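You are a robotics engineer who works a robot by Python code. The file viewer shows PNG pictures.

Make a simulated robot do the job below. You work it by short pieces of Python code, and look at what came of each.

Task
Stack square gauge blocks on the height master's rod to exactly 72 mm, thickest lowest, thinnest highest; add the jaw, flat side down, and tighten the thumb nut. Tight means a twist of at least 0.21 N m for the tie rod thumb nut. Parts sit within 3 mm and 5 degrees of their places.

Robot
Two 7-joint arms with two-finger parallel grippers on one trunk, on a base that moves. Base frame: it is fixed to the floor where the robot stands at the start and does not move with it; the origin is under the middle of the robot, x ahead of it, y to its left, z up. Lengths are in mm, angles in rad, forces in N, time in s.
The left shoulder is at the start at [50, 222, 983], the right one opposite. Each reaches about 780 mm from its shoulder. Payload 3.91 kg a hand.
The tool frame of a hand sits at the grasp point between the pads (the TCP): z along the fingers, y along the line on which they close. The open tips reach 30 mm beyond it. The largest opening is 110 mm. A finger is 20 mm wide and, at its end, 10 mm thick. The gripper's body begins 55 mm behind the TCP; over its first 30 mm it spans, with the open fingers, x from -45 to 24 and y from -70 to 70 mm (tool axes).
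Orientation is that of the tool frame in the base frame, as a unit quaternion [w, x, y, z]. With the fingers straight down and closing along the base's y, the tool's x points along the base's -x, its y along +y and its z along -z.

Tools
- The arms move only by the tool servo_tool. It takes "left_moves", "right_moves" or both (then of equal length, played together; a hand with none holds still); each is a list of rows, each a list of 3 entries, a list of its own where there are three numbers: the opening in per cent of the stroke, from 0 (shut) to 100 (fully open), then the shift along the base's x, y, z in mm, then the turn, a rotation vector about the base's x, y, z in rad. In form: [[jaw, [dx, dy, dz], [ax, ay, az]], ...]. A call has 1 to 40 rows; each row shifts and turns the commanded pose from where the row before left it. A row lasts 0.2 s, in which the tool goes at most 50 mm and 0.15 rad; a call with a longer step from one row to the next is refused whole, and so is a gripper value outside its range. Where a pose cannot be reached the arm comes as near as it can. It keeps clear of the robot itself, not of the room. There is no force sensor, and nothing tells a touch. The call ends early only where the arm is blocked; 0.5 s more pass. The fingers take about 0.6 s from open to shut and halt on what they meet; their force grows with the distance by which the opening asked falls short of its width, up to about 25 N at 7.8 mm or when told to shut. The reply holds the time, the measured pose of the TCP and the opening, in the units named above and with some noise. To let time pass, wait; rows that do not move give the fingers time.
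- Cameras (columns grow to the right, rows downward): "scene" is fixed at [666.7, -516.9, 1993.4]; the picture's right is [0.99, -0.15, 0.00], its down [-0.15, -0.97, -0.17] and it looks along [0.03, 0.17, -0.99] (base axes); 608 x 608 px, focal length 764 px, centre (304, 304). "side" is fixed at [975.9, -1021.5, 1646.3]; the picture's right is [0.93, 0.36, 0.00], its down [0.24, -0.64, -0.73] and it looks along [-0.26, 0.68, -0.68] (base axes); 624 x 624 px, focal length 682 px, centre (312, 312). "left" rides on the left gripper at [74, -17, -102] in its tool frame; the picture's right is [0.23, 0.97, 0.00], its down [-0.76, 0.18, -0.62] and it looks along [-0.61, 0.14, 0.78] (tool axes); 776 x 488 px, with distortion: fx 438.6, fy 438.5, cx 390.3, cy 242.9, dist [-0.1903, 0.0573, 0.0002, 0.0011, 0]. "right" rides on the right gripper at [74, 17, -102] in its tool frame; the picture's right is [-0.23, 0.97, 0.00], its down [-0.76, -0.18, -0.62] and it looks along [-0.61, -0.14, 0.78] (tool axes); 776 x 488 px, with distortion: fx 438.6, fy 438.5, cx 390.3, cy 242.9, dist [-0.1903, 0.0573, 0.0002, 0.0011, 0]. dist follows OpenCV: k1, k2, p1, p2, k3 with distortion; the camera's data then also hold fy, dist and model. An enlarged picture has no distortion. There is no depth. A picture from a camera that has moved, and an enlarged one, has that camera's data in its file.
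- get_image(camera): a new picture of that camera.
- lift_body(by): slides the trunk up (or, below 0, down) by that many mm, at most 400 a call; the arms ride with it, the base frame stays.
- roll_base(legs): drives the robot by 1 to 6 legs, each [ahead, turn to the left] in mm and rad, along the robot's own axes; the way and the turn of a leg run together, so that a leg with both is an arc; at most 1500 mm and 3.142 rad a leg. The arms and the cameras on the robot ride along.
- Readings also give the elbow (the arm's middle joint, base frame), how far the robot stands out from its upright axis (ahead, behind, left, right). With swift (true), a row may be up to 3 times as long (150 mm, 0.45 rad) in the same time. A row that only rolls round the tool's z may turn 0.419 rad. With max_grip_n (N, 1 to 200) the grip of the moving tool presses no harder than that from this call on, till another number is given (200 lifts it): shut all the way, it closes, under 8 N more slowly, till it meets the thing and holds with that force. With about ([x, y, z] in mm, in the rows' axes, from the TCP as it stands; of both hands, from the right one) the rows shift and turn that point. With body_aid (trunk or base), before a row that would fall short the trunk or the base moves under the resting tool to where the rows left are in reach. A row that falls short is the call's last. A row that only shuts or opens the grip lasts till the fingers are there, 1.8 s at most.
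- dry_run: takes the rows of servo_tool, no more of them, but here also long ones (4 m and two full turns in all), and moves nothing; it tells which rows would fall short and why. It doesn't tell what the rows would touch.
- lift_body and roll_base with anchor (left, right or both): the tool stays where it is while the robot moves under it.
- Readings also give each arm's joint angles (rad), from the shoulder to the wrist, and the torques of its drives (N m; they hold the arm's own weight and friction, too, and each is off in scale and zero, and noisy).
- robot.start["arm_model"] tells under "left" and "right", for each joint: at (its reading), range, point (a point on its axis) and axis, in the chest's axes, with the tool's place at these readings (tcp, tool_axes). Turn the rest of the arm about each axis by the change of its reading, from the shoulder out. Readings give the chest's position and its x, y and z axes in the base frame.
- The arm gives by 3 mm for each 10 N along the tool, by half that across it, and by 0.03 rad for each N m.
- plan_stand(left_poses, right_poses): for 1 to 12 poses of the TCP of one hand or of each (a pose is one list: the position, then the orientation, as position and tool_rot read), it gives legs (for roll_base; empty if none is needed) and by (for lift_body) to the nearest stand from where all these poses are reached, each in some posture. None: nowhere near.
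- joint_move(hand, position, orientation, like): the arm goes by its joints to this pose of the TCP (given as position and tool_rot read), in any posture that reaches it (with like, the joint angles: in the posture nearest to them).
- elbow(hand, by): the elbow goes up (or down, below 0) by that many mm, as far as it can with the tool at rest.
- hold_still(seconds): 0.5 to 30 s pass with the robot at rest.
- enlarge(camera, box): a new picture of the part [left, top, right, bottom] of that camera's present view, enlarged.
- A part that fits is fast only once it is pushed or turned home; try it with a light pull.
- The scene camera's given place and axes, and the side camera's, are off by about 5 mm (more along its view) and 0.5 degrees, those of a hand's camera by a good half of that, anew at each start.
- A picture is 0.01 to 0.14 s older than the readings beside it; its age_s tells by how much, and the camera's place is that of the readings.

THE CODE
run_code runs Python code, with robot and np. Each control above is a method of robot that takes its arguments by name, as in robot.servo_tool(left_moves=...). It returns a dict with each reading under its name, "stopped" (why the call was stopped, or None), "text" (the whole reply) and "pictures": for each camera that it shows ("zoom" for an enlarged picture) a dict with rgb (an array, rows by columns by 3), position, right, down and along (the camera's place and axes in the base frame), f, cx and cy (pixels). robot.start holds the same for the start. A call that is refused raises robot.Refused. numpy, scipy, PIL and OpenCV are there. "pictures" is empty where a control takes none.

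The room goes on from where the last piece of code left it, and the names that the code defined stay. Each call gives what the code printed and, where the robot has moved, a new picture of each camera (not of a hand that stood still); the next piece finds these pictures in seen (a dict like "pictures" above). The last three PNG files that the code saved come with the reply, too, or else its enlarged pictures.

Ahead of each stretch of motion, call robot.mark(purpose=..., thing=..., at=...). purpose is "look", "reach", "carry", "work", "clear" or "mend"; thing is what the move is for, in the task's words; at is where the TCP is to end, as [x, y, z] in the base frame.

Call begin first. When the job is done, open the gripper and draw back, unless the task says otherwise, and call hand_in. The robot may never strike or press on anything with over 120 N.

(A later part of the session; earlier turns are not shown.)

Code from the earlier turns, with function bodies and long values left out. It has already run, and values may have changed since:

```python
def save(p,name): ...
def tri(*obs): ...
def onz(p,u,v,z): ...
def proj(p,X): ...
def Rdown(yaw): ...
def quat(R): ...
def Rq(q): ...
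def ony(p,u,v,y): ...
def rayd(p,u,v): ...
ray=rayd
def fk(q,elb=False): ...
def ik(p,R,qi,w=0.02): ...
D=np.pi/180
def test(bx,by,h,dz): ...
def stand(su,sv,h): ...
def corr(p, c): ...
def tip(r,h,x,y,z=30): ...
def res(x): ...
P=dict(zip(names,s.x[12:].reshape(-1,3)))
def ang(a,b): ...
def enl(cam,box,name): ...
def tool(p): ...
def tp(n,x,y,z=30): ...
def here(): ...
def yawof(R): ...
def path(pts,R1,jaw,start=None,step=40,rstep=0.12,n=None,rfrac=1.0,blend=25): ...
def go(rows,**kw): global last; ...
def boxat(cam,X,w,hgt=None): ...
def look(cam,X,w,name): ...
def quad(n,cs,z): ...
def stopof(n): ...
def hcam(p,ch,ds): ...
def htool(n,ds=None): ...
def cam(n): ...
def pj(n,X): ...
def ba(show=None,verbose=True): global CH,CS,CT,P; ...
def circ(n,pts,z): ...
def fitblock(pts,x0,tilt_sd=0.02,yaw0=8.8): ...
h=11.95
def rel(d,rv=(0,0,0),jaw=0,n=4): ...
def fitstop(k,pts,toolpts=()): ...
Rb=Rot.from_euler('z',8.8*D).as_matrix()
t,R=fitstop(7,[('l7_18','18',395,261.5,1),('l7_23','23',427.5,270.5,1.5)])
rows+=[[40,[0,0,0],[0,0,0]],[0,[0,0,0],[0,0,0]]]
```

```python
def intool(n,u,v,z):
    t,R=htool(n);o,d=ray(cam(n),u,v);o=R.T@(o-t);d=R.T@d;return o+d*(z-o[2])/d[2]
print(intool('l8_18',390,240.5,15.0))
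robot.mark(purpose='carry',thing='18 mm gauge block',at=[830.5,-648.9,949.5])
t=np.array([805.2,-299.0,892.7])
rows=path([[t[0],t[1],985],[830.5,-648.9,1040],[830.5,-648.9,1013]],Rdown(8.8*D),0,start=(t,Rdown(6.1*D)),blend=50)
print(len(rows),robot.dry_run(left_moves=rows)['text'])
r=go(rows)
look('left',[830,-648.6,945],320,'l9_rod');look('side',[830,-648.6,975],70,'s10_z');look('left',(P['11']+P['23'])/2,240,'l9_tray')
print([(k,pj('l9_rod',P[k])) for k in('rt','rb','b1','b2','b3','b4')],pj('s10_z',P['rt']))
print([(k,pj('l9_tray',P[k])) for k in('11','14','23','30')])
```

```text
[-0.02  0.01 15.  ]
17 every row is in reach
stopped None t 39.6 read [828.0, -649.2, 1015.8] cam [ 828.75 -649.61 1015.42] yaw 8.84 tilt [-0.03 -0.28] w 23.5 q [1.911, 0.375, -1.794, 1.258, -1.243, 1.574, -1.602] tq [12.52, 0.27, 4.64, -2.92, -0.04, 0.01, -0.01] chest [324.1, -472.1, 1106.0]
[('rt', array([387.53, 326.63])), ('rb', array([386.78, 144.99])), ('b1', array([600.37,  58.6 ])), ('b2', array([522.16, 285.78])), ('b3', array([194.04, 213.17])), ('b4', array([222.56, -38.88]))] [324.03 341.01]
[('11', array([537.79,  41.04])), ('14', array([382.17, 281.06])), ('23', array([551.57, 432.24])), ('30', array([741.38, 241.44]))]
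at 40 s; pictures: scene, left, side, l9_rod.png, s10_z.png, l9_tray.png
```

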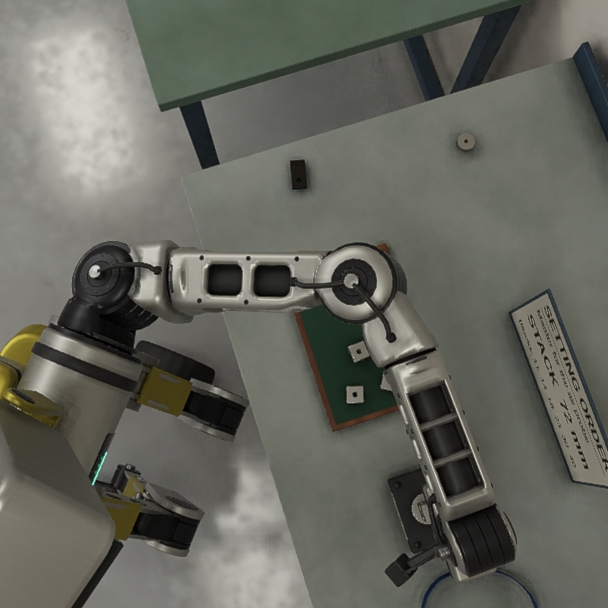

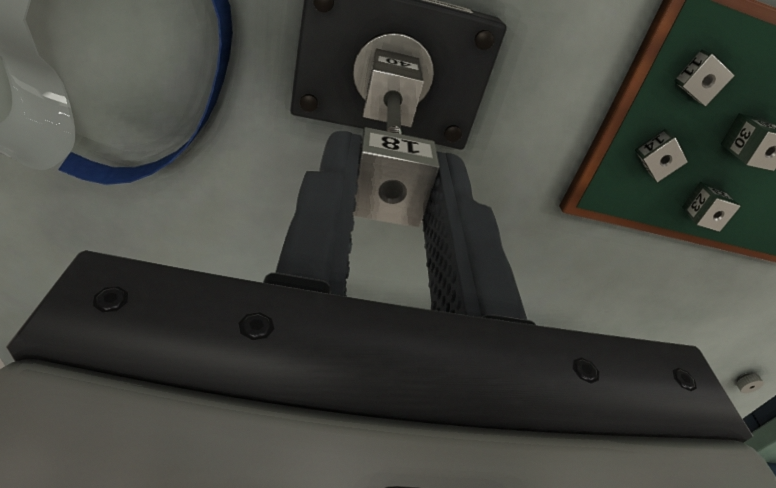

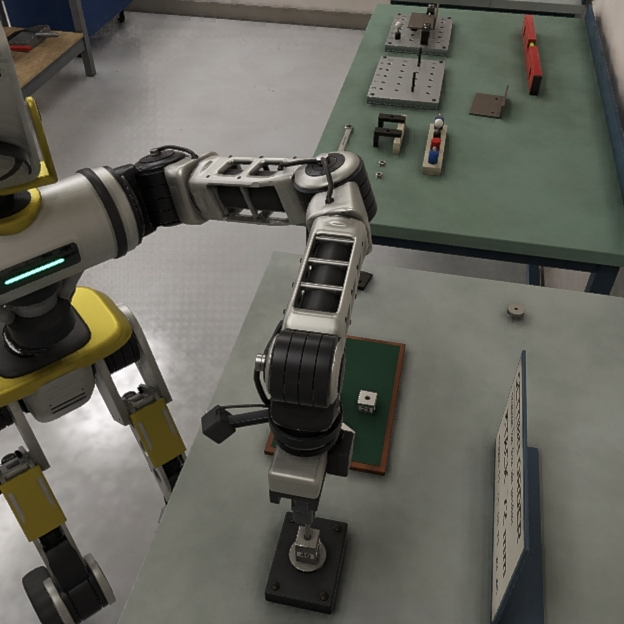

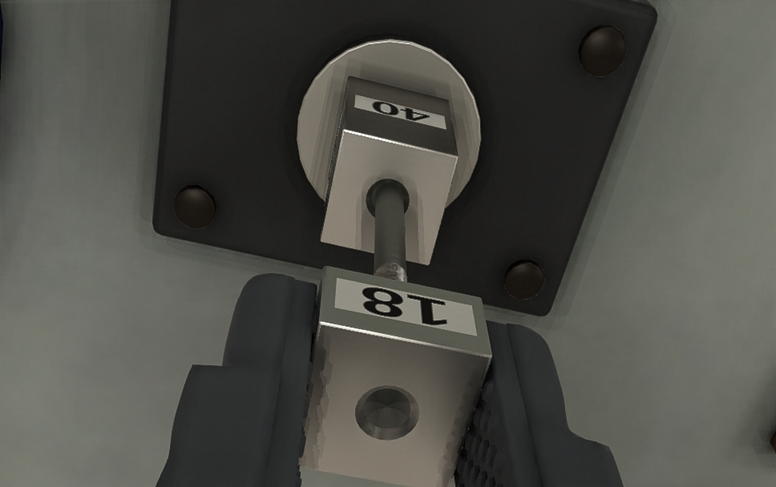

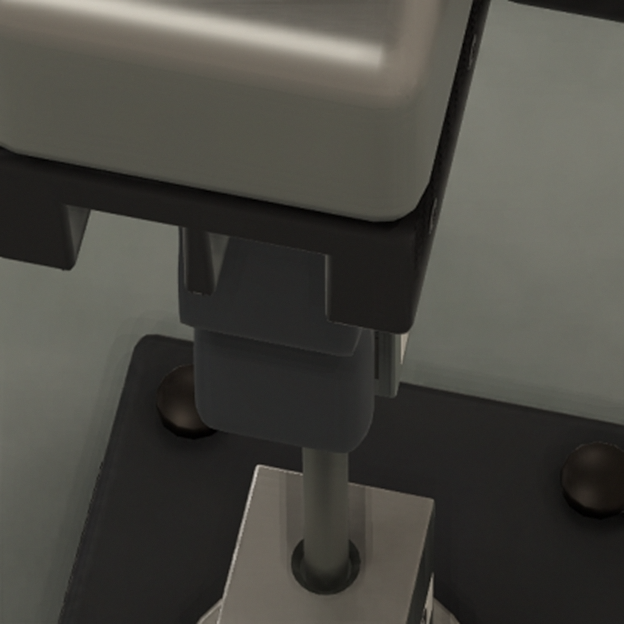

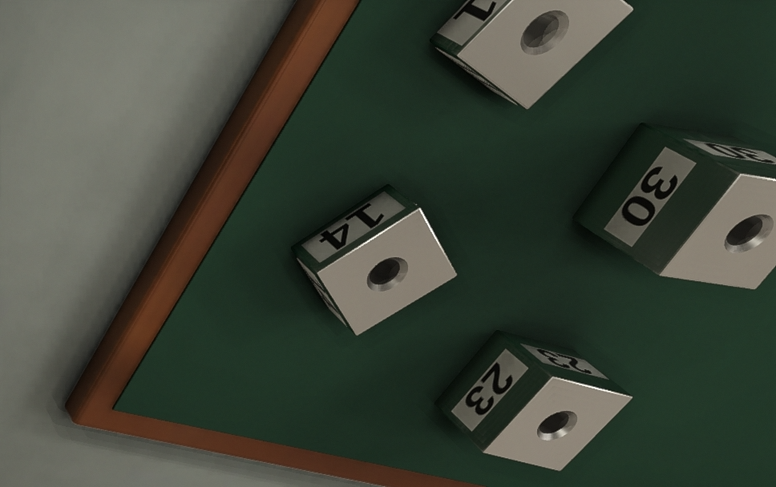

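```python
t,R=fitstop(9,[('l9_rod','b1',602.5,51,2),('l9_rod','b2',524,279.5,2),('l9_rod','b3',195,206.5,2),
('l9_tray','11',544.5,32,1),('l9_tray','14',387,273.5,1),('l9_tray','23',557,425,1),('l9_tray','30',748,233.5,1.5)])
c,rad=circ('l9_rod',[(297,136),(481,136),(389,39),(326,203),(452,204)],P['rb'][2]);print('platen',c-P['rb'],rad)
print('bottom by tool',t+R@[0,0,33]-P['rt'],intool('l9_rod',387,412.5,15))
xb=fitblock([('l9_rod',(-h,-h,17.85),319,322,2),('l9_rod',(-h,h,17.85),492,357,2),('l9_rod',(-h,-h,0.1),325,266,2),('l9_rod',(-h,h,0.1),482,297,2),('l9_rod',(0,0,18),387,412.5,1),
('s10_z',(h,-h,0.1),397,397,2)],[830,-648,982],tilt_sd=0.006)
x40=fitblock([('l9_rod',(-h,-h,39.85),342,130,1.5),('l9_rod',(-h,h,39.85),458,155,1.5),('l9_rod',(h,h,39.85),429,265,1.5),('l9_rod',(h,-h,39.85),320,241,1.5),
('s10_z',(-h,h,39.85),257,464,2),('s10_z',(h,h,39.85),435,498,2),('s9_z',(-h,-h,39.85),242,357,1.5),('s9_z',(h,-h,39.85),362,381,1.5)],[830,-648,877],tilt_sd=0.0005)
```

```text
stop 9 [1.01 0.12 0.18] [ 0.03 -0.22 -0.1 ] sd [0.51 0.39 0.55] [0.12 0.16 0.07] res [ 0.2 -0.   0.2  0.1  0.1  0.3 -0.3 -0.2 -0.   0.1 -0.2  0.4  0.3 -0.2] 
 tool [ 829.77 -649.49 1015.6 ] yaw 8.75 tilt [ 0.19 -0.25]
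platen [0.24 0.3  0.  ] 22.12441418877327
bottom by tool [-0.62 -0.77 11.95] [-0.03 -0.02 15.  ]
bottom centre [ 830.29 -649.36  982.05] rot [0.01 0.01 9.45] sd [0.18 0.15 0.34] [0.31 0.32 0.48] res [-0.3 -0.4  0.2 -0.8 -0.  -0.5  0.2  0.1  0.2  0.9  0.   0.4] minus rod tip [-0.21 -0.49 11.4 ]
bottom centre [ 830.52 -649.15  877.11] rot [-0.   -0.    8.95] sd [0.11 0.15 0.32] [0.03 0.03 0.36] res [ 0.1 -0.8  0.3  0.6 -0.1  0.2  0.2  0.6 -0.3 -0.2 -0.3  0.  -0.7  0.3
  0.9  0.4] minus rod tip [  0.03  -0.29 -93.54]
at 40 s; pictures: none, as the robot has not moved
```

```python
rows=[[0,[0.25,0.3,-3.5],[0.1*D,0.05*D,0]],[0,[0.2,0.3,-4.5],[0.1*D,0.05*D,0]]]+[[0,[0,0,-d],[0,0,0]] for d in(2.5,2,2.5,4,5,4,2)]
r=go(rows,about=[0,0,-33])
look('left',np.array(r['left_position'])+[0,0,-35],260,'l10_blk')
t,R=htool('l10_blk');print(pj('l10_blk',t+R@[0,0,15]))
```

```text
stopped None t 41.8 read [829.5, -649.5, 986.0] cam [ 829.73 -649.63  986.61] yaw 8.77 tilt [ 0.05 -0.3 ] w 23.5 q [1.862, 0.386, -1.812, 1.286, -1.276, 1.524, -1.592] tq [12.79, 0.16, 4.67, -3.31, -0.38, -0.12, -0.04] chest [323.8, -472.0, 1106.0]
[386.9 345.6]
at 42 s; pictures: scene, left, side, l10_blk.png
```

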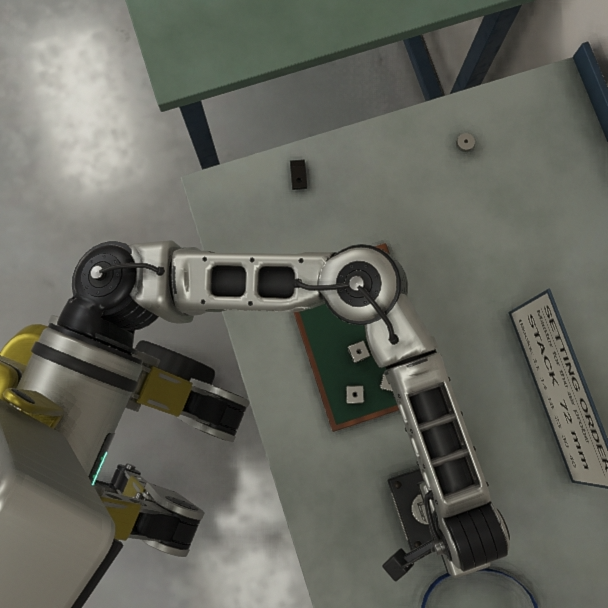

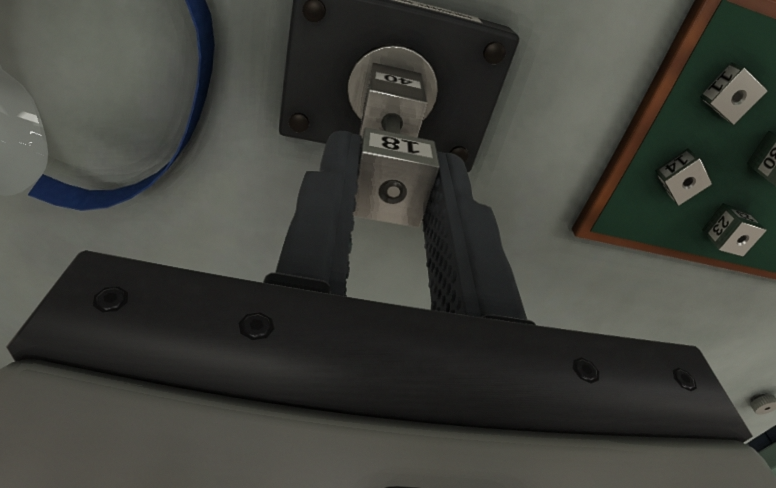

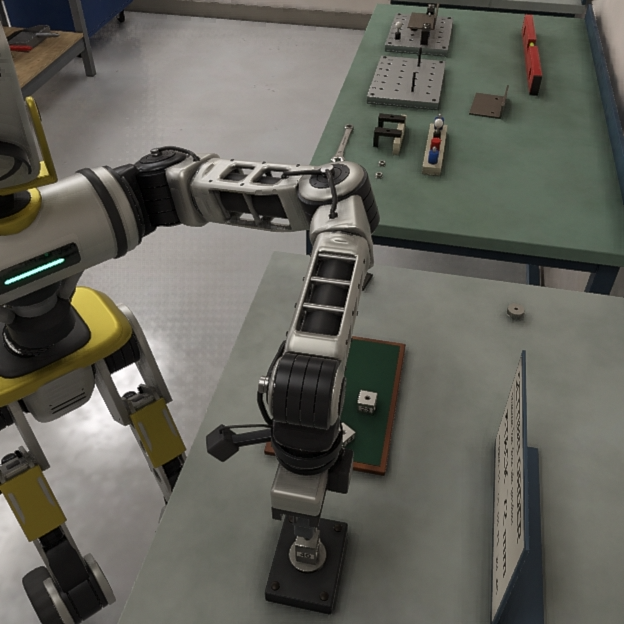

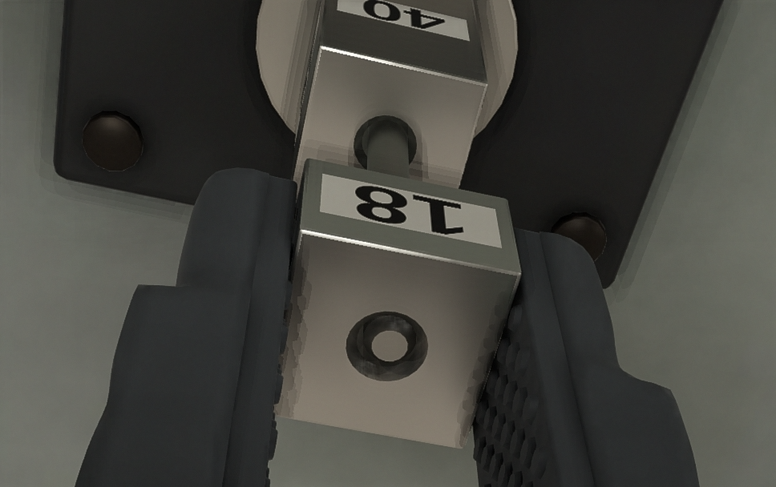

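```python
r=go([[0,[0,0,-d],[0,0,0]] for d in(3,7,9,8,5,3,1.3)])
look('left',np.array(r['left_position'])+[0,0,-35],220,'l11_blk');look('side',[830,-648.6,925],70,'s11_z')
t,R=htool('l11_blk');print(pj('l11_blk',t+R@[0,0,15]))
```

```text
stopped None t 43.4 read [828.8, -649.2, 950.7] cam [ 830.55 -650.08  949.5 ] yaw 8.68 tilt [-0.08 -0.21] w 23.5 q [1.803, 0.389, -1.833, 1.304, -1.314, 1.464, -1.581] tq [12.58, 0.03, 4.19, -3.25, -0.52, -0.37, 0.0] chest [323.8, -472.0, 1106.0]
[375.79 360.53]
at 43 s; pictures: scene, left, side, l11_blk.png, s11_z.png
```

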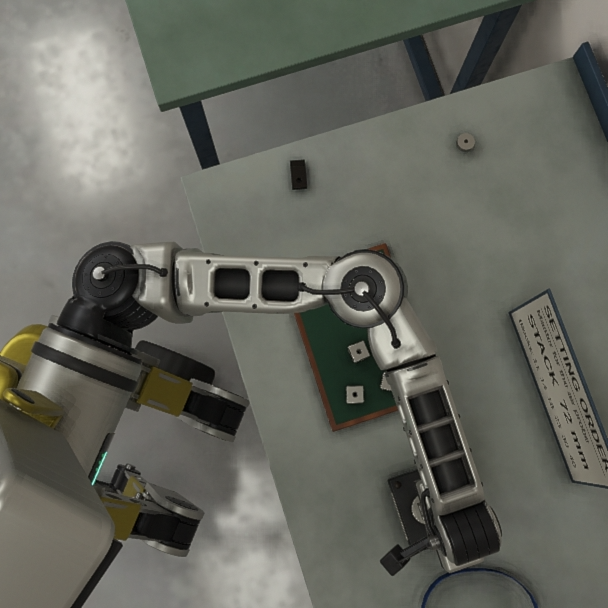

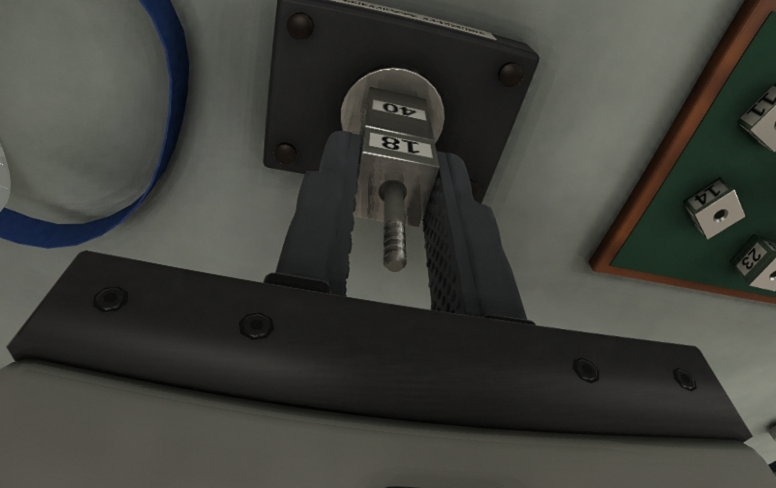

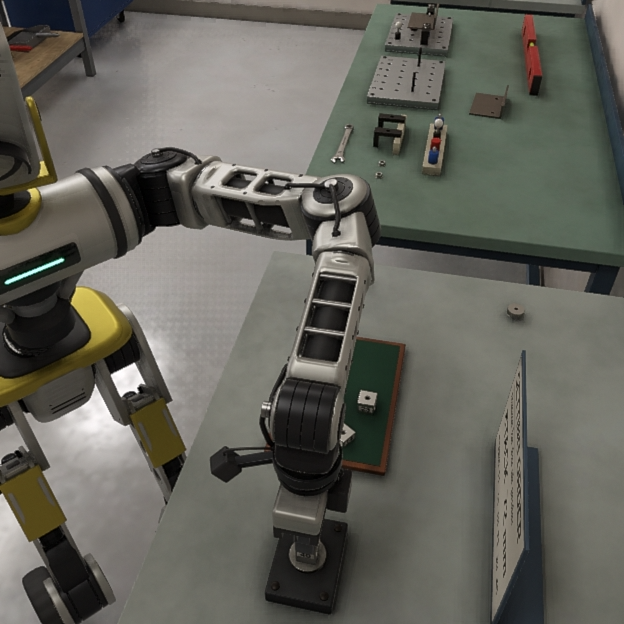

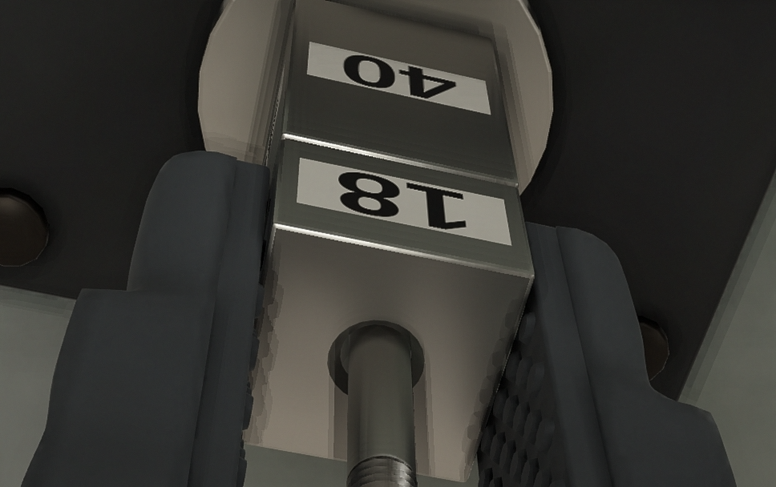

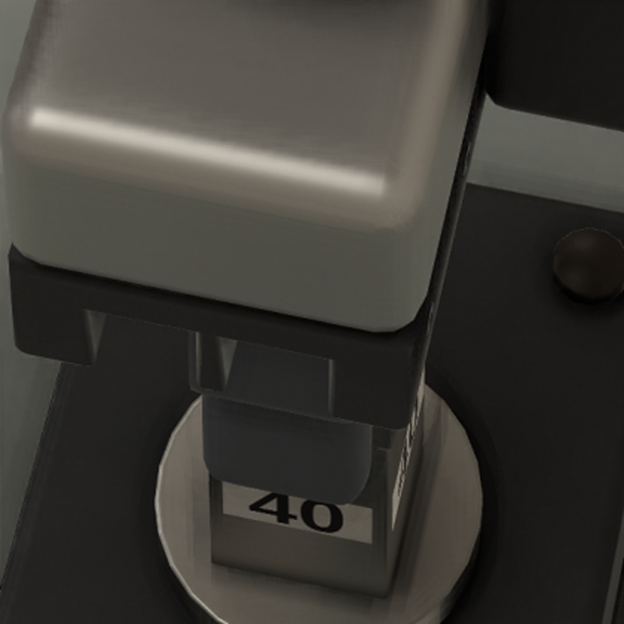

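```python
robot.mark(purpose='clear',thing='18 mm gauge block',at=[830,-649,1020])
r=go([[40,[0,0,0],[0,0,0]]])
robot.mark(purpose='reach',thing='14 mm gauge block',at=[810.7,-461.4,892.5])
t=np.array([830.2,-649.5,949.6])
rows=path([[t[0],t[1],1045],[810.7,-461.4,1000],[810.7,-461.4,922]],Rdown(-23.6*D),40,start=(t,Rdown(8.75*D)),blend=35)
print(len(rows),robot.dry_run(left_moves=rows)['text'])
r=go(rows)
look('left',P['14'],260,'l12_14');look('left',P['23'],200,'l12_23');look('side',[830,-648.6,915],104,'s12_z')
print(pj('l12_14',P['14']),pj('l12_23',P['23']),[pj('s12_z',P['rb']+Rb@[x,y,z]) for z in(0,58) for x,y in[(-h,-h),(h,-h),(h,h)]])
```

```text
stopped None t 44.0 read [830.9, -650.0, 949.8] cam [ 832.39 -648.3   950.46] yaw 8.75 tilt [-0.15 -0.1 ] w 43.5 q [1.801, 0.389, -1.833, 1.3, -1.316, 1.463, -1.583] tq [12.88, 0.24, 4.73, -2.3, -0.01, 0.0, 0.04] chest [324.1, -472.1, 1106.0]
13 every row is in reach
stopped None t 46.9 read [812.4, -461.6, 922.6] cam [ 813.79 -460.95  923.09] yaw -23.25 tilt [-0.2 -0.2] w 43.5 q [1.824, 1.035, -1.859, 1.93, -1.473, 1.459, -2.14] tq [8.43, -1.08, 5.02, -1.3, -0.05, -0.09, 0.08] chest [322.3, -472.8, 1105.3]
[388.76 256.97] [364.16 260.39] [array([245.01, 458.95]), array([363.07, 483.05]), array([387.57, 372.41]), array([239.7 , 310.28]), array([363.81, 334.9 ]), array([389.52, 221.93])]
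at 47 s; pictures: scene, left, side, l12_14.png, l12_23.png, s12_z.png
```

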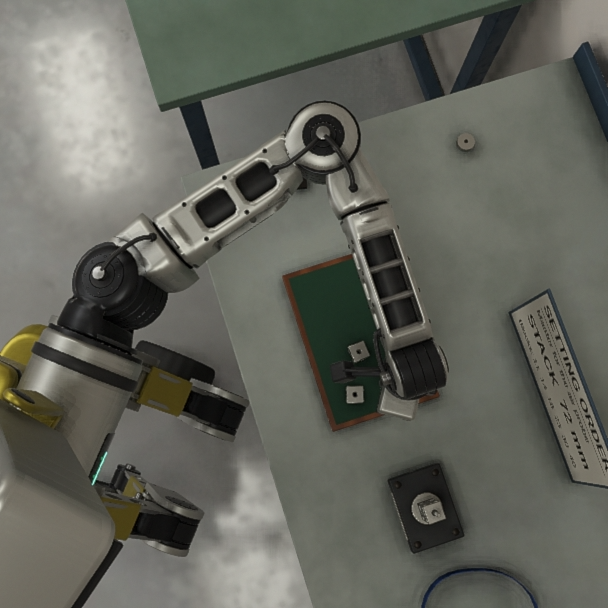

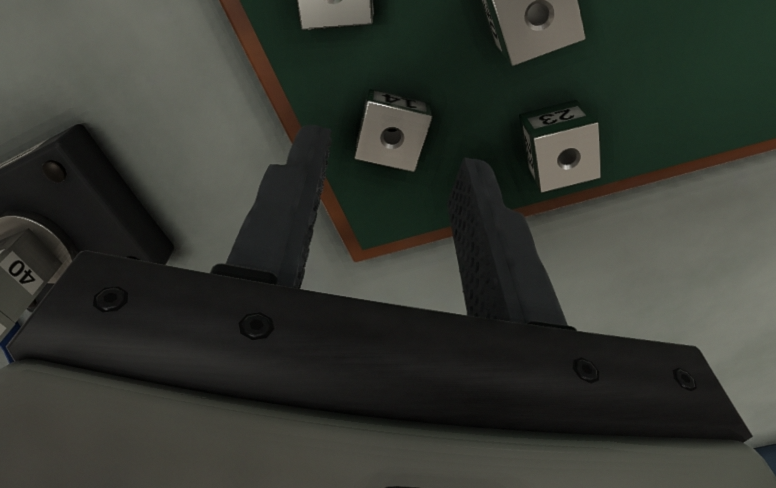

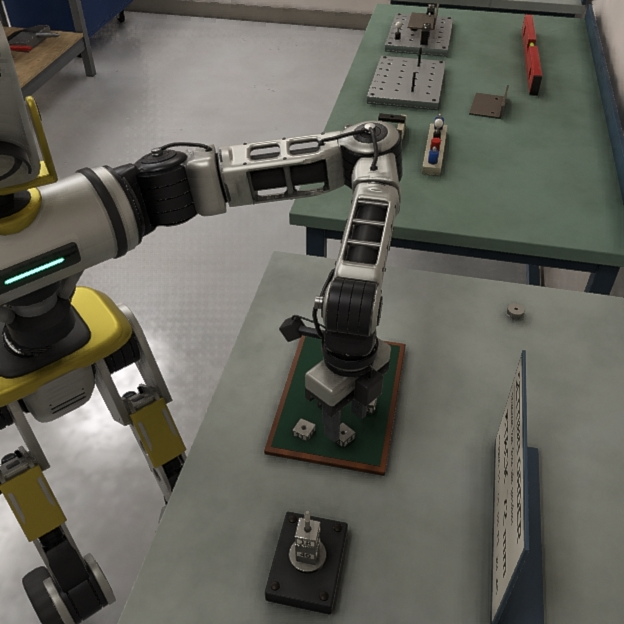

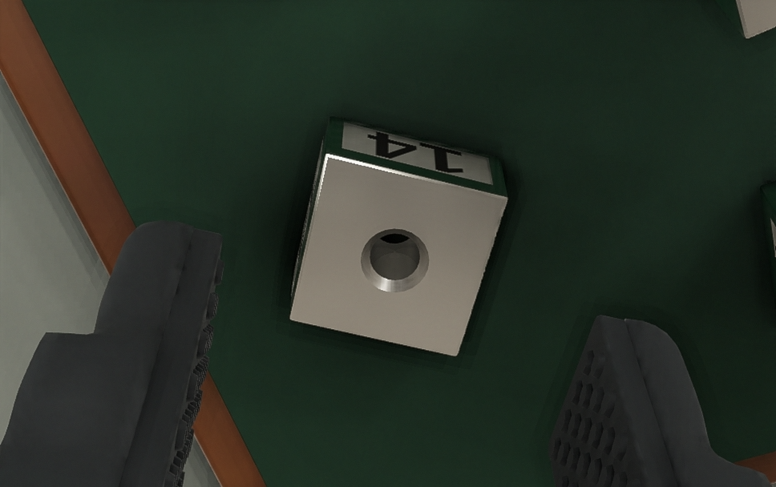

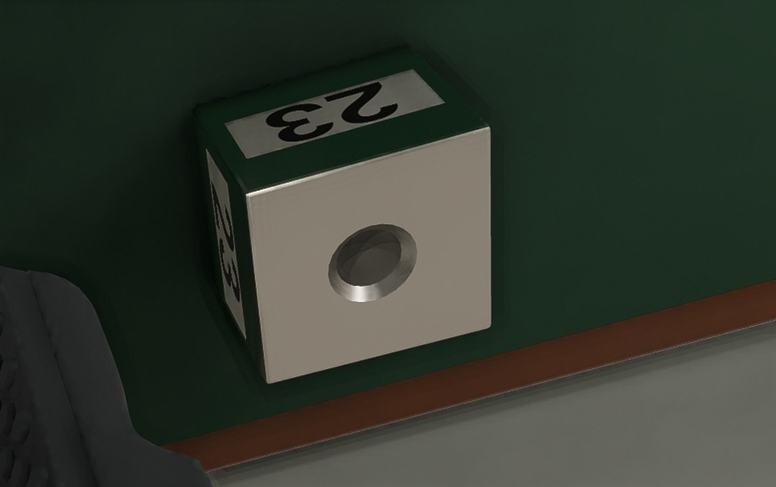

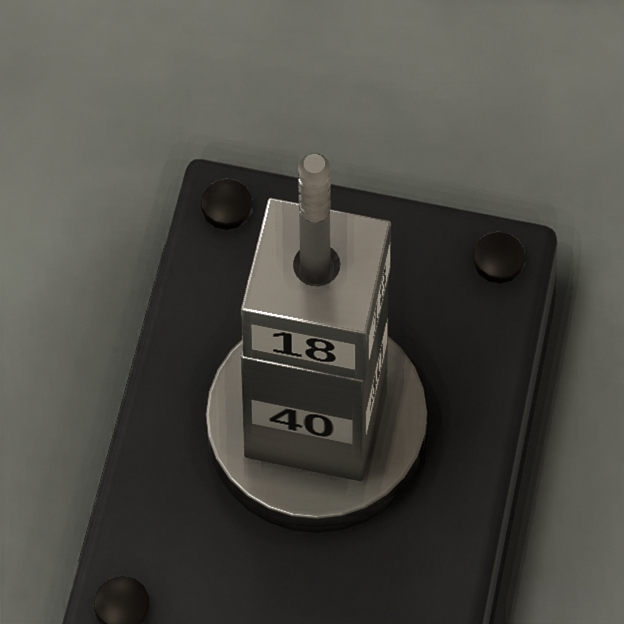

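```python
t,R=fitstop(12,[('l12_14','14',395,260,1),('l12_23','23',373,263,1.5)])
quad('l12_14',[(326,154),(508,197),(458,356),(289,319)],P['14'][2])
robot.mark(purpose='reach',thing='14 mm gauge block',at=[810.7,-461.4,892.5])
rows=path([[P['14'][0],P['14'][1],903],[P['14'][0],P['14'][1],892.5]],Rdown(-23.6*D),40,start=(t,Rdown(yawof(R)*D)),n=4,rfrac=0.7)
rows+=[[40,[0,0,0],[0,0,0]],[0,[0,0,0],[0,0,0]]]
r=go(rows)
look('left',P['14'],260,'l13_14');look('left',P['23'],200,'l13_23');print(pj('l13_14',P['14']),pj('l13_23',P['23']))
```

```text
stop 12 [-0.36 -0.76 -0.35] [-0.02  0.02 -0.08] sd [0.28 0.21 0.42] [0.21 0.22 0.16] res [-0.  -0.2 -0.1  0.2] 
 tool [ 813.43 -461.71  922.74] yaw -23.33 tilt [-0.22 -0.21]
l12_14 [[66.1, 23.8], [-24.1, 23.7], [-114.1, 24.1], [155.3, 23.7]] [ 810.8  -461.34  873.77]
stopped None t 48.7 read [808.3, -461.1, 890.8] cam [ 808.55 -460.02  890.63] yaw -23.70 tilt [-0.05  0.03] w 23.9 q [1.806, 1.03, -1.934, 1.951, -1.518, 1.377, -2.126] tq [7.71, -0.94, 4.33, -0.78, 0.02, 0.06, -0.03] chest [322.7, -472.3, 1101.8]
[390.87 249.96] [363.81 251.19]
at 49 s; pictures: scene, left, side, l13_14.png, l13_23.png
```

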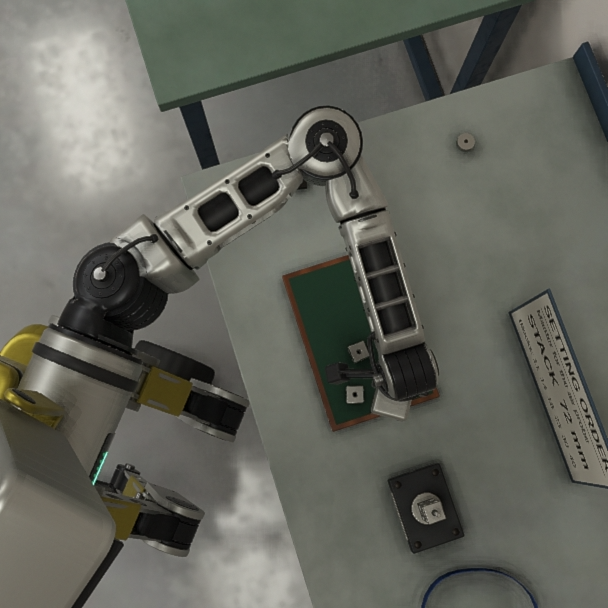

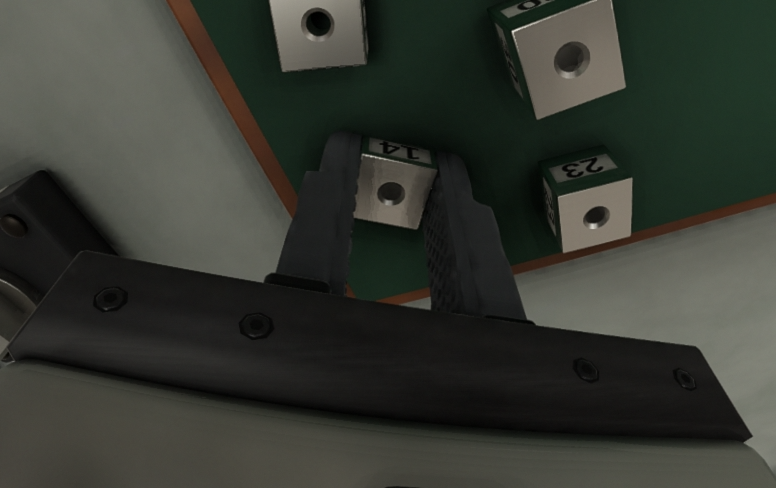

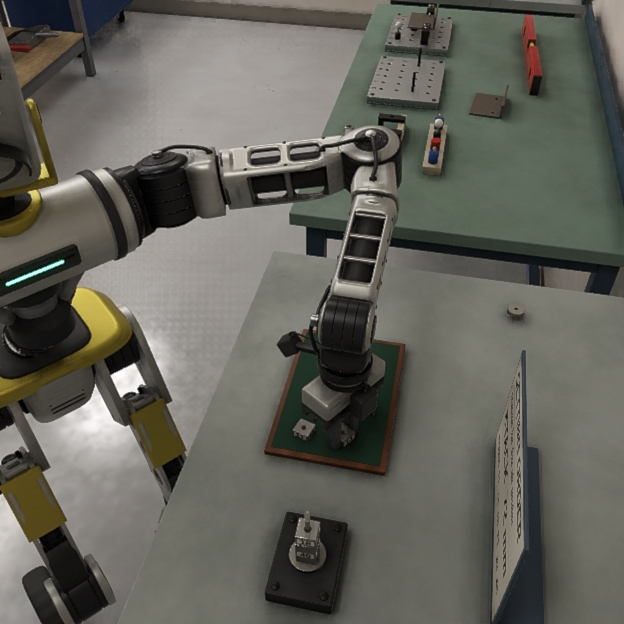

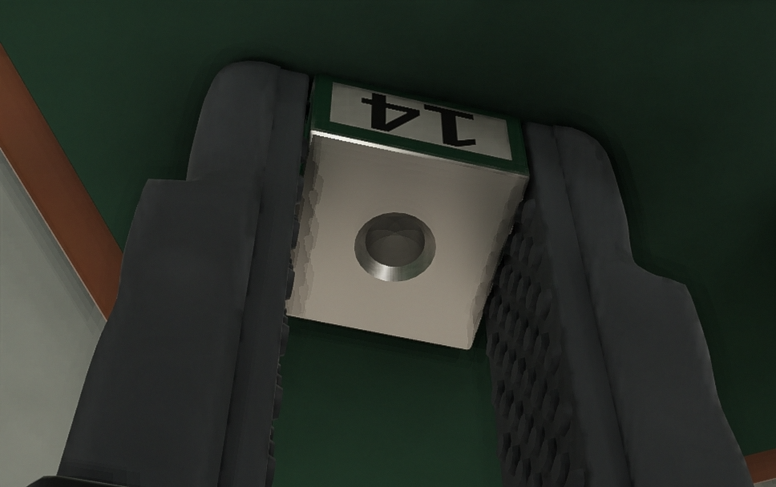

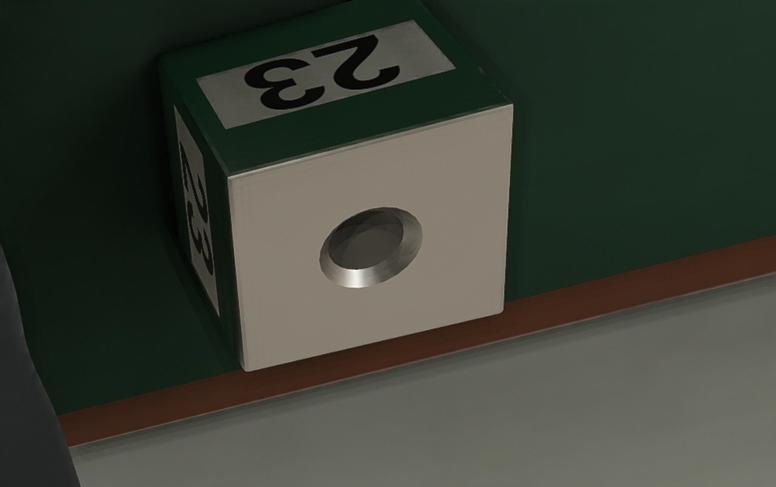

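```python
t,R=fitstop(13,[('l13_14','14',395.5,246.5,3),('l13_23','23',371,247.5,1.5)])
zt=t[2]-P['14'][2];g14=intool('l13_14',395.5,246.5,zt);print(g14)
robot.mark(purpose='carry',thing='14 mm gauge block',at=[830.5,-648.9,966.5])
tgt=P['rt']-Rdown(8.8*D)@[g14[0],g14[1],0]
rows=path([[t[0],t[1],1000],[tgt[0],tgt[1],1038],[tgt[0],tgt[1],1011]],Rdown(8.8*D),0,start=(t,Rdown(-23.65*D)),blend=45)
print(len(rows),robot.dry_run(left_moves=rows)['text'])
r=go(rows)
look('left',[830,-648.6,945],320,'l14_rod');look('side',[830,-648.6,975],70,'s14_z');look('left',(P['11']+P['23'])/2,240,'l14_tray')
print([(k,pj('l14_rod',P[k])) for k in('rt','rb','b1','b2','b3','b4')],pj('s14_z',P['rt']))
print([(k,pj('l14_tray',P[k])) for k in('11','23','30')])
```

```text
stop 13 [ 0.31 -0.57 -0.01] [-0.02 -0.   -0.02] sd [0.4  0.23 0.48] [0.21 0.23 0.19] res [-0.   0.1 -0.1  0. ] 
 tool [ 808.85 -460.59  890.62] yaw -23.72 tilt [-0.05  0.02]
[-1.99  0.05 16.85]
12 every row is in reach
stopped None t 51.4 read [827.6, -649.8, 1011.0] cam [ 829.42 -649.8  1011.73] yaw 8.61 tilt [-0.12 -0.06] w 23.4 q [1.894, 0.374, -1.784, 1.258, -1.257, 1.578, -1.599] tq [12.58, -0.4, 4.54, -2.23, -0.03, -0.09, 0.07] chest [323.0, -471.9, 1107.3]
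[('rt', array([386.7 , 327.75])), ('rb', array([383.77, 141.67])), ('b1', array([599.46,  53.15])), ('b2', array([521.07, 282.81])), ('b3', array([189.25, 211.5 ])), ('b4', array([216.59, -43.39]))] [324.03 341.01]
[('11', array([549.2 ,  38.43])), ('23', array([562.8 , 433.39])), ('30', array([755.93, 240.15]))]
at 51 s; pictures: scene, left, side, l14_rod.png, s14_z.png, l14_tray.png
```

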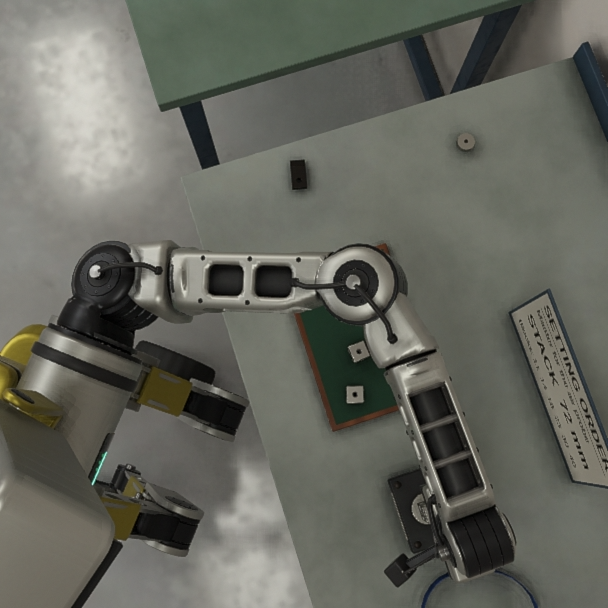

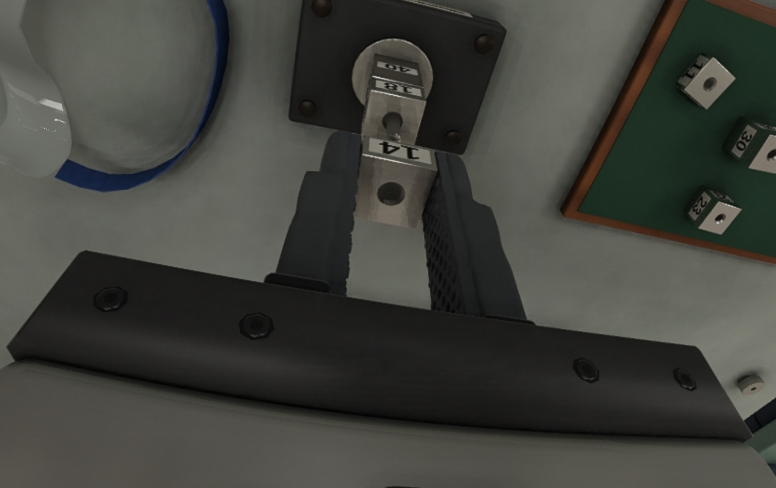

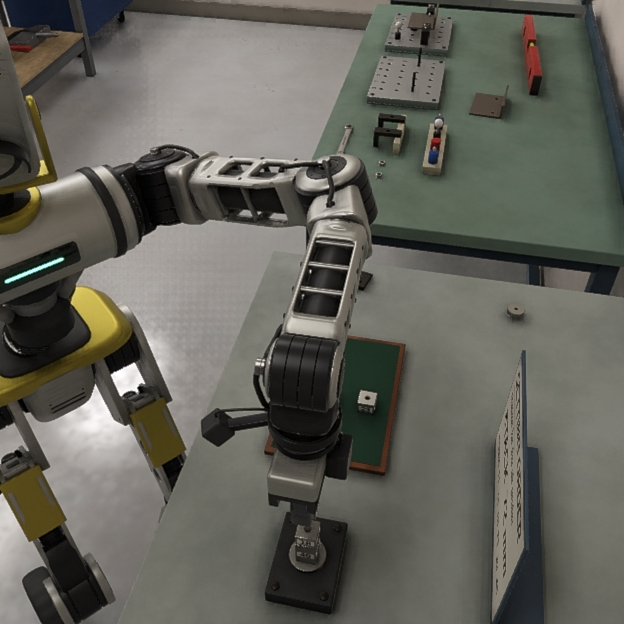

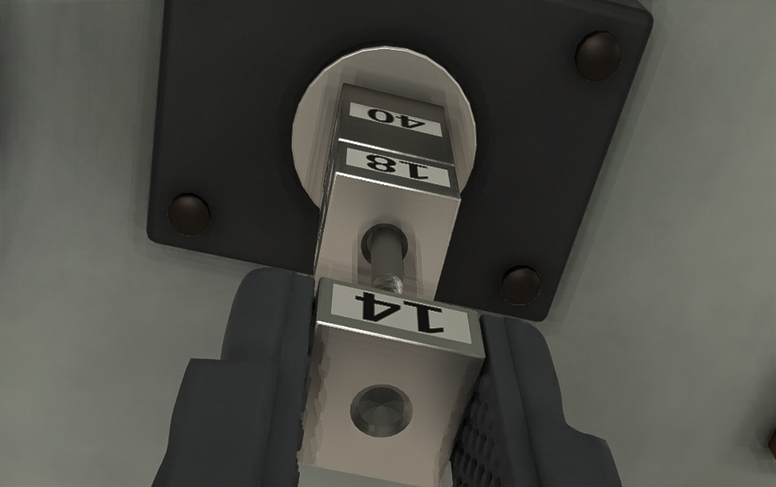

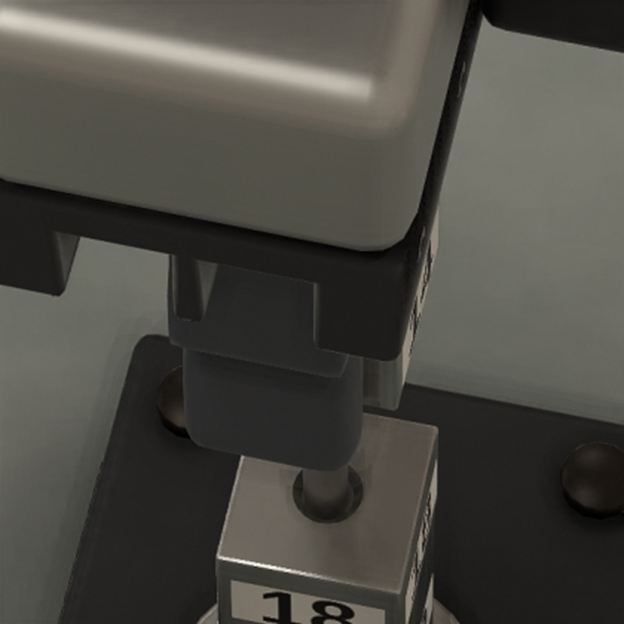

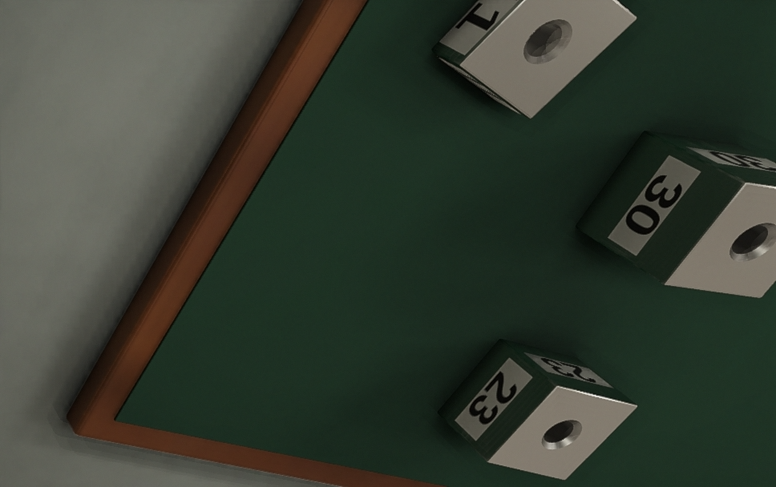

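```python
t,R=fitstop(14,[('l14_rod','b1',598.5,55.5,2),('l14_rod','b2',520.5,285,2),('l14_rod','b3',188.5,214,2),
('l14_tray','11',548.5,41,1),('l14_tray','23',562,434.5,1),('l14_tray','30',753.5,241.5,1.5)])
c,rad=circ('l14_rod',[(291,140),(477,140),(385,45),(320,209)],P['rb'][2]);print('platen',c-P['rb'],rad)
print('bottom by tool',t+R@(g14+[0,0,14])-P['rt'],intool('l14_rod',381.5,410.5,zt))
xb=fitblock([('l14_rod',(-h,-h,13.85),315,321,2),('l14_rod',(-h,h,13.85),485,357,2),('l14_rod',(-h,-h,0.1),319,277,2),('l14_rod',(-h,h,0.1),477,309,2),('l14_rod',(0,0,14),381.5,410.5,1),
('s14_z',(h,-h,0.1),397,410,2)],[830,-648,982],tilt_sd=0.006)
x18=fitblock([('l14_rod',(-h,-h,17.85),335,172,1.5),('l14_rod',(-h,h,17.85),461,199,1.5),('l14_rod',(0,0,18),384.5,246,1.5),
('s14_z',(-h,-h,17.85),217,557,2),('s14_z',(h,h,17.85),439,427,2),('s14_z',(h,-h,17.85),400,595,2),('s14_z',(0,0,18),328,492,2)],[830,-648,917],tilt_sd=0.0005)
```

```text
stop 14 [-0.4  -0.21 -0.24] [ 0.05  0.02 -0.01] sd [0.51 0.39 0.55] [0.12 0.16 0.07] res [ 0.2 -0.   0.1 -0.1  0.2 -0.1 -0.5 -0.4 -0.2  0.3  0.7  0.3] 
 tool [ 829.02 -650.01 1011.49] yaw 8.59 tilt [-0.14 -0.01]
platen [0.31 0.28 0.  ] 22.137084036096052
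bottom by tool [ 0.41 -0.81  9.99] [-1.99  0.01 16.85]
bottom centre [ 830.92 -649.81  980.83] rot [-0.12  0.1   8.23] sd [0.18 0.14 0.34] [0.32 0.33 0.48] res [-0.  -0.7  0.2 -0.8  0.2 -0.7  0.1  0.4 -0.5  0.6  0.6 -0.4] minus rod tip [ 0.43 -0.94 10.18]
bottom centre [ 831.02 -648.97  917.18] rot [-0.    0.    8.57] sd [0.1  0.16 0.32] [0.03 0.03 0.43] res [-0.2 -1.2 -0.1  0.  -0.6 -0.2 -0.2  0.1  0.5 -0.2  0.5 -0.2  0.6 -0.6] minus rod tip [  0.53  -0.11 -53.47]
at 51 s; pictures: none, as the robot has not moved
```

```python
rows=[[0,[-0.25,0.35,-3],[0,0,0.1*D]],[0,[-0.25,0.35,-4],[0,0,0.1*D]]]+[[0,[0,0,-d],[0,0,0]] for d in(2.5,2,2.5,4,4,2.5)]
r=go(rows)
look('left',np.array(r['left_position'])+[0,0,-30],260,'l15_blk')
t,R=htool('l15_blk');print(pj('l15_blk',t+R@g14))
```

```text
stopped None t 53.4 read [829.3, -649.5, 987.1] cam [ 828.53 -649.13  987.82] yaw 9.01 tilt [-0.17  0.04] w 23.4 q [1.855, 0.384, -1.798, 1.288, -1.283, 1.534, -1.578] tq [12.78, 0.38, 4.85, -2.62, -0.01, 0.0, -0.04] chest [322.9, -471.9, 1107.3]
[392.28 324.83]
at 53 s; pictures: scene, left, side, l15_blk.png
```

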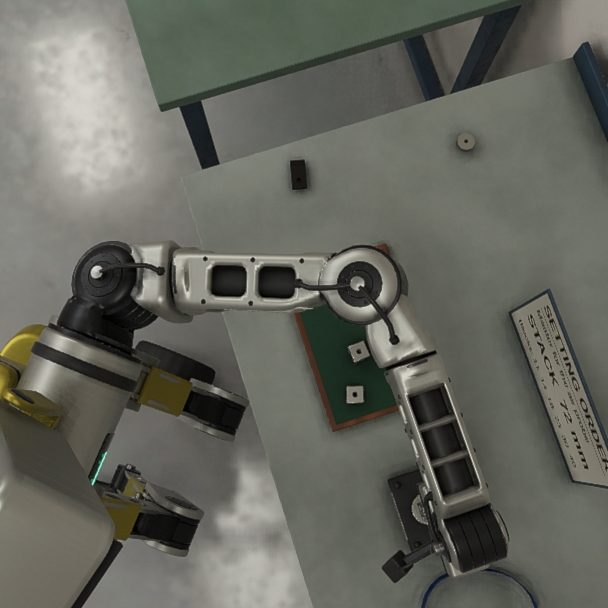

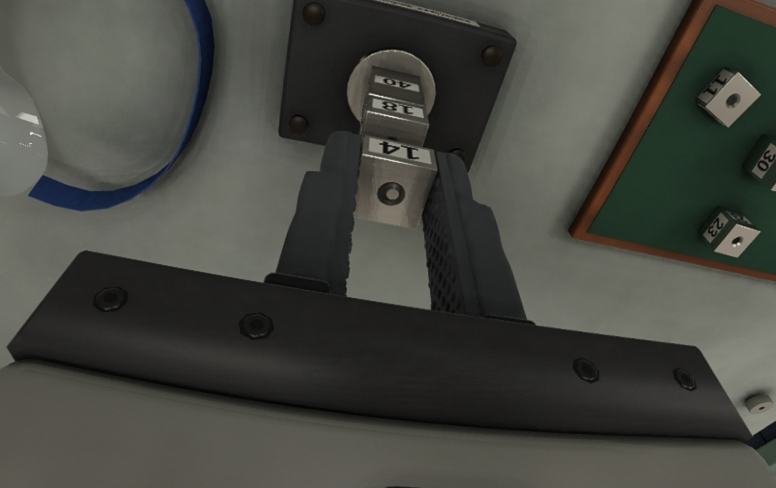

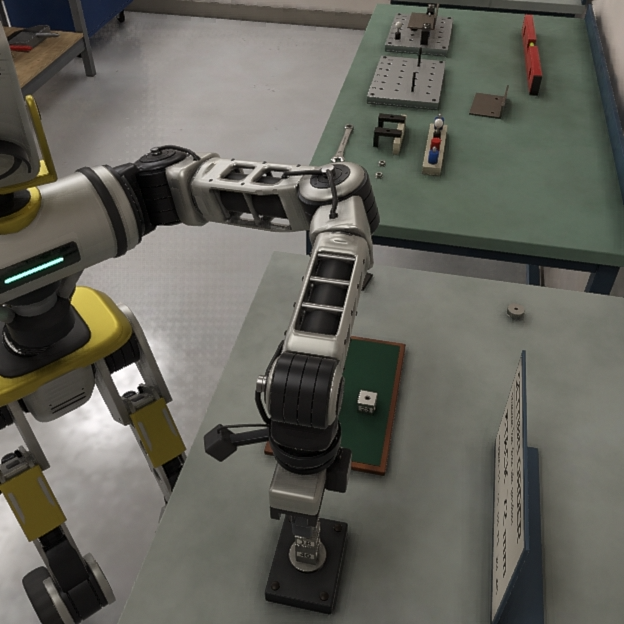

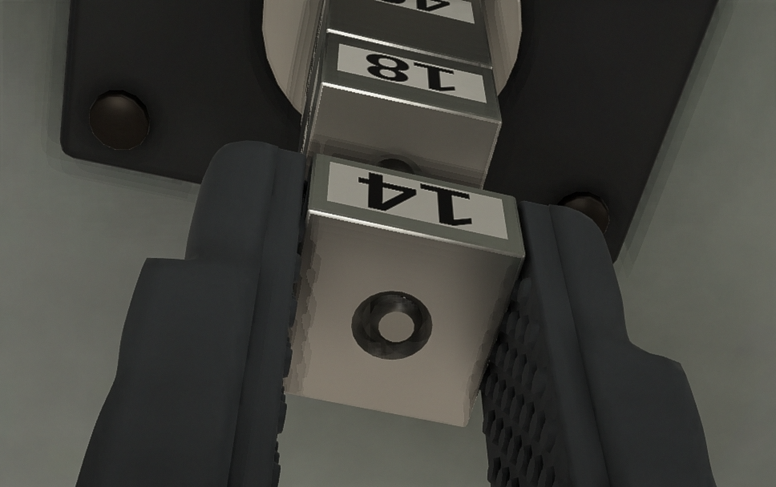

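```python
r=go([[0,[0,0,-d],[0,0,0]] for d in(3,6,6,4,2,1)])
look('left',np.array(r['left_position'])+[0,0,-35],220,'l16_blk')
enl('scene',[272,150,322,200],'t_jaw2');enl('scene',[441,116,491,166],'t_nut2')
ba(show=['jaw','jawb','jawc','nut','corner','rt'])
quad('t_jaw',[(226,201),(407,186),(429,450),(247,463)],P['jaw'][2])
```

```text
stopped None t 54.8 read [826.7, -649.3, 966.8] cam [ 827.22 -648.61  965.55] yaw 9.15 tilt [-0.19 -0.05] w 23.4 q [1.82, 0.391, -1.81, 1.309, -1.309, 1.496, -1.566] tq [12.25, 0.5, 4.11, -2.12, -0.02, -0.12, 0.09] chest [322.8, -471.8, 1107.4]
cost 21.3 CH [-0.8   1.57  1.36] [-0.12  0.1   0.05] CS [3.18 1.25 0.41] [ 0.27 -0.08  0.01]
stop 0 [ 0.01 -0.18 -0.57] [ 0.11 -0.01 -0.  ] sd [0.63 0.63 0.61] [0.12 0.13 0.11]
stop 1 [ 0.57 -0.17  0.82] [ 0.01 -0.09 -0.06] sd [0.49 0.53 0.59] [0.15 0.18 0.12]
stop 2 [-0.87  0.02  0.06] [ 0.02 -0.01 -0.09] sd [0.56 0.54 0.66] [0.18 0.22 0.16]
stop 3 [-0.09  0.39  0.22] [ 0.11 -0.01  0.01] sd [0.62 0.6  0.63] [0.13 0.15 0.11]
rt [ 830.49 -648.86  970.65] [0.64 0.58 0.77]
nut [ 998.14 -105.35  862.9 ] [0.93 1.14 1.33]
jaw [ 726.91 -125.5   857.74] [0.64 1.03 1.25]
jawb [ 714.28 -136.29  848.44] [0.63 1.   1.21]
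jawc [ 738.04 -138.04  848.52] [0.64 1.   1.2 ]
corner [543.57 -86.45 848.38] [0.85 1.22 1.28]
[('t_rf', 'known', [2.9, 10.6])]
t_jaw [[-4.1, 23.6], [-94.6, 35.9], [175.2, 23.6], [85.4, 35.6]] [ 727.48 -119.53  857.74]
at 55 s; pictures: scene, left, side, l16_blk.png, t_jaw2.png, t_nut2.png
```

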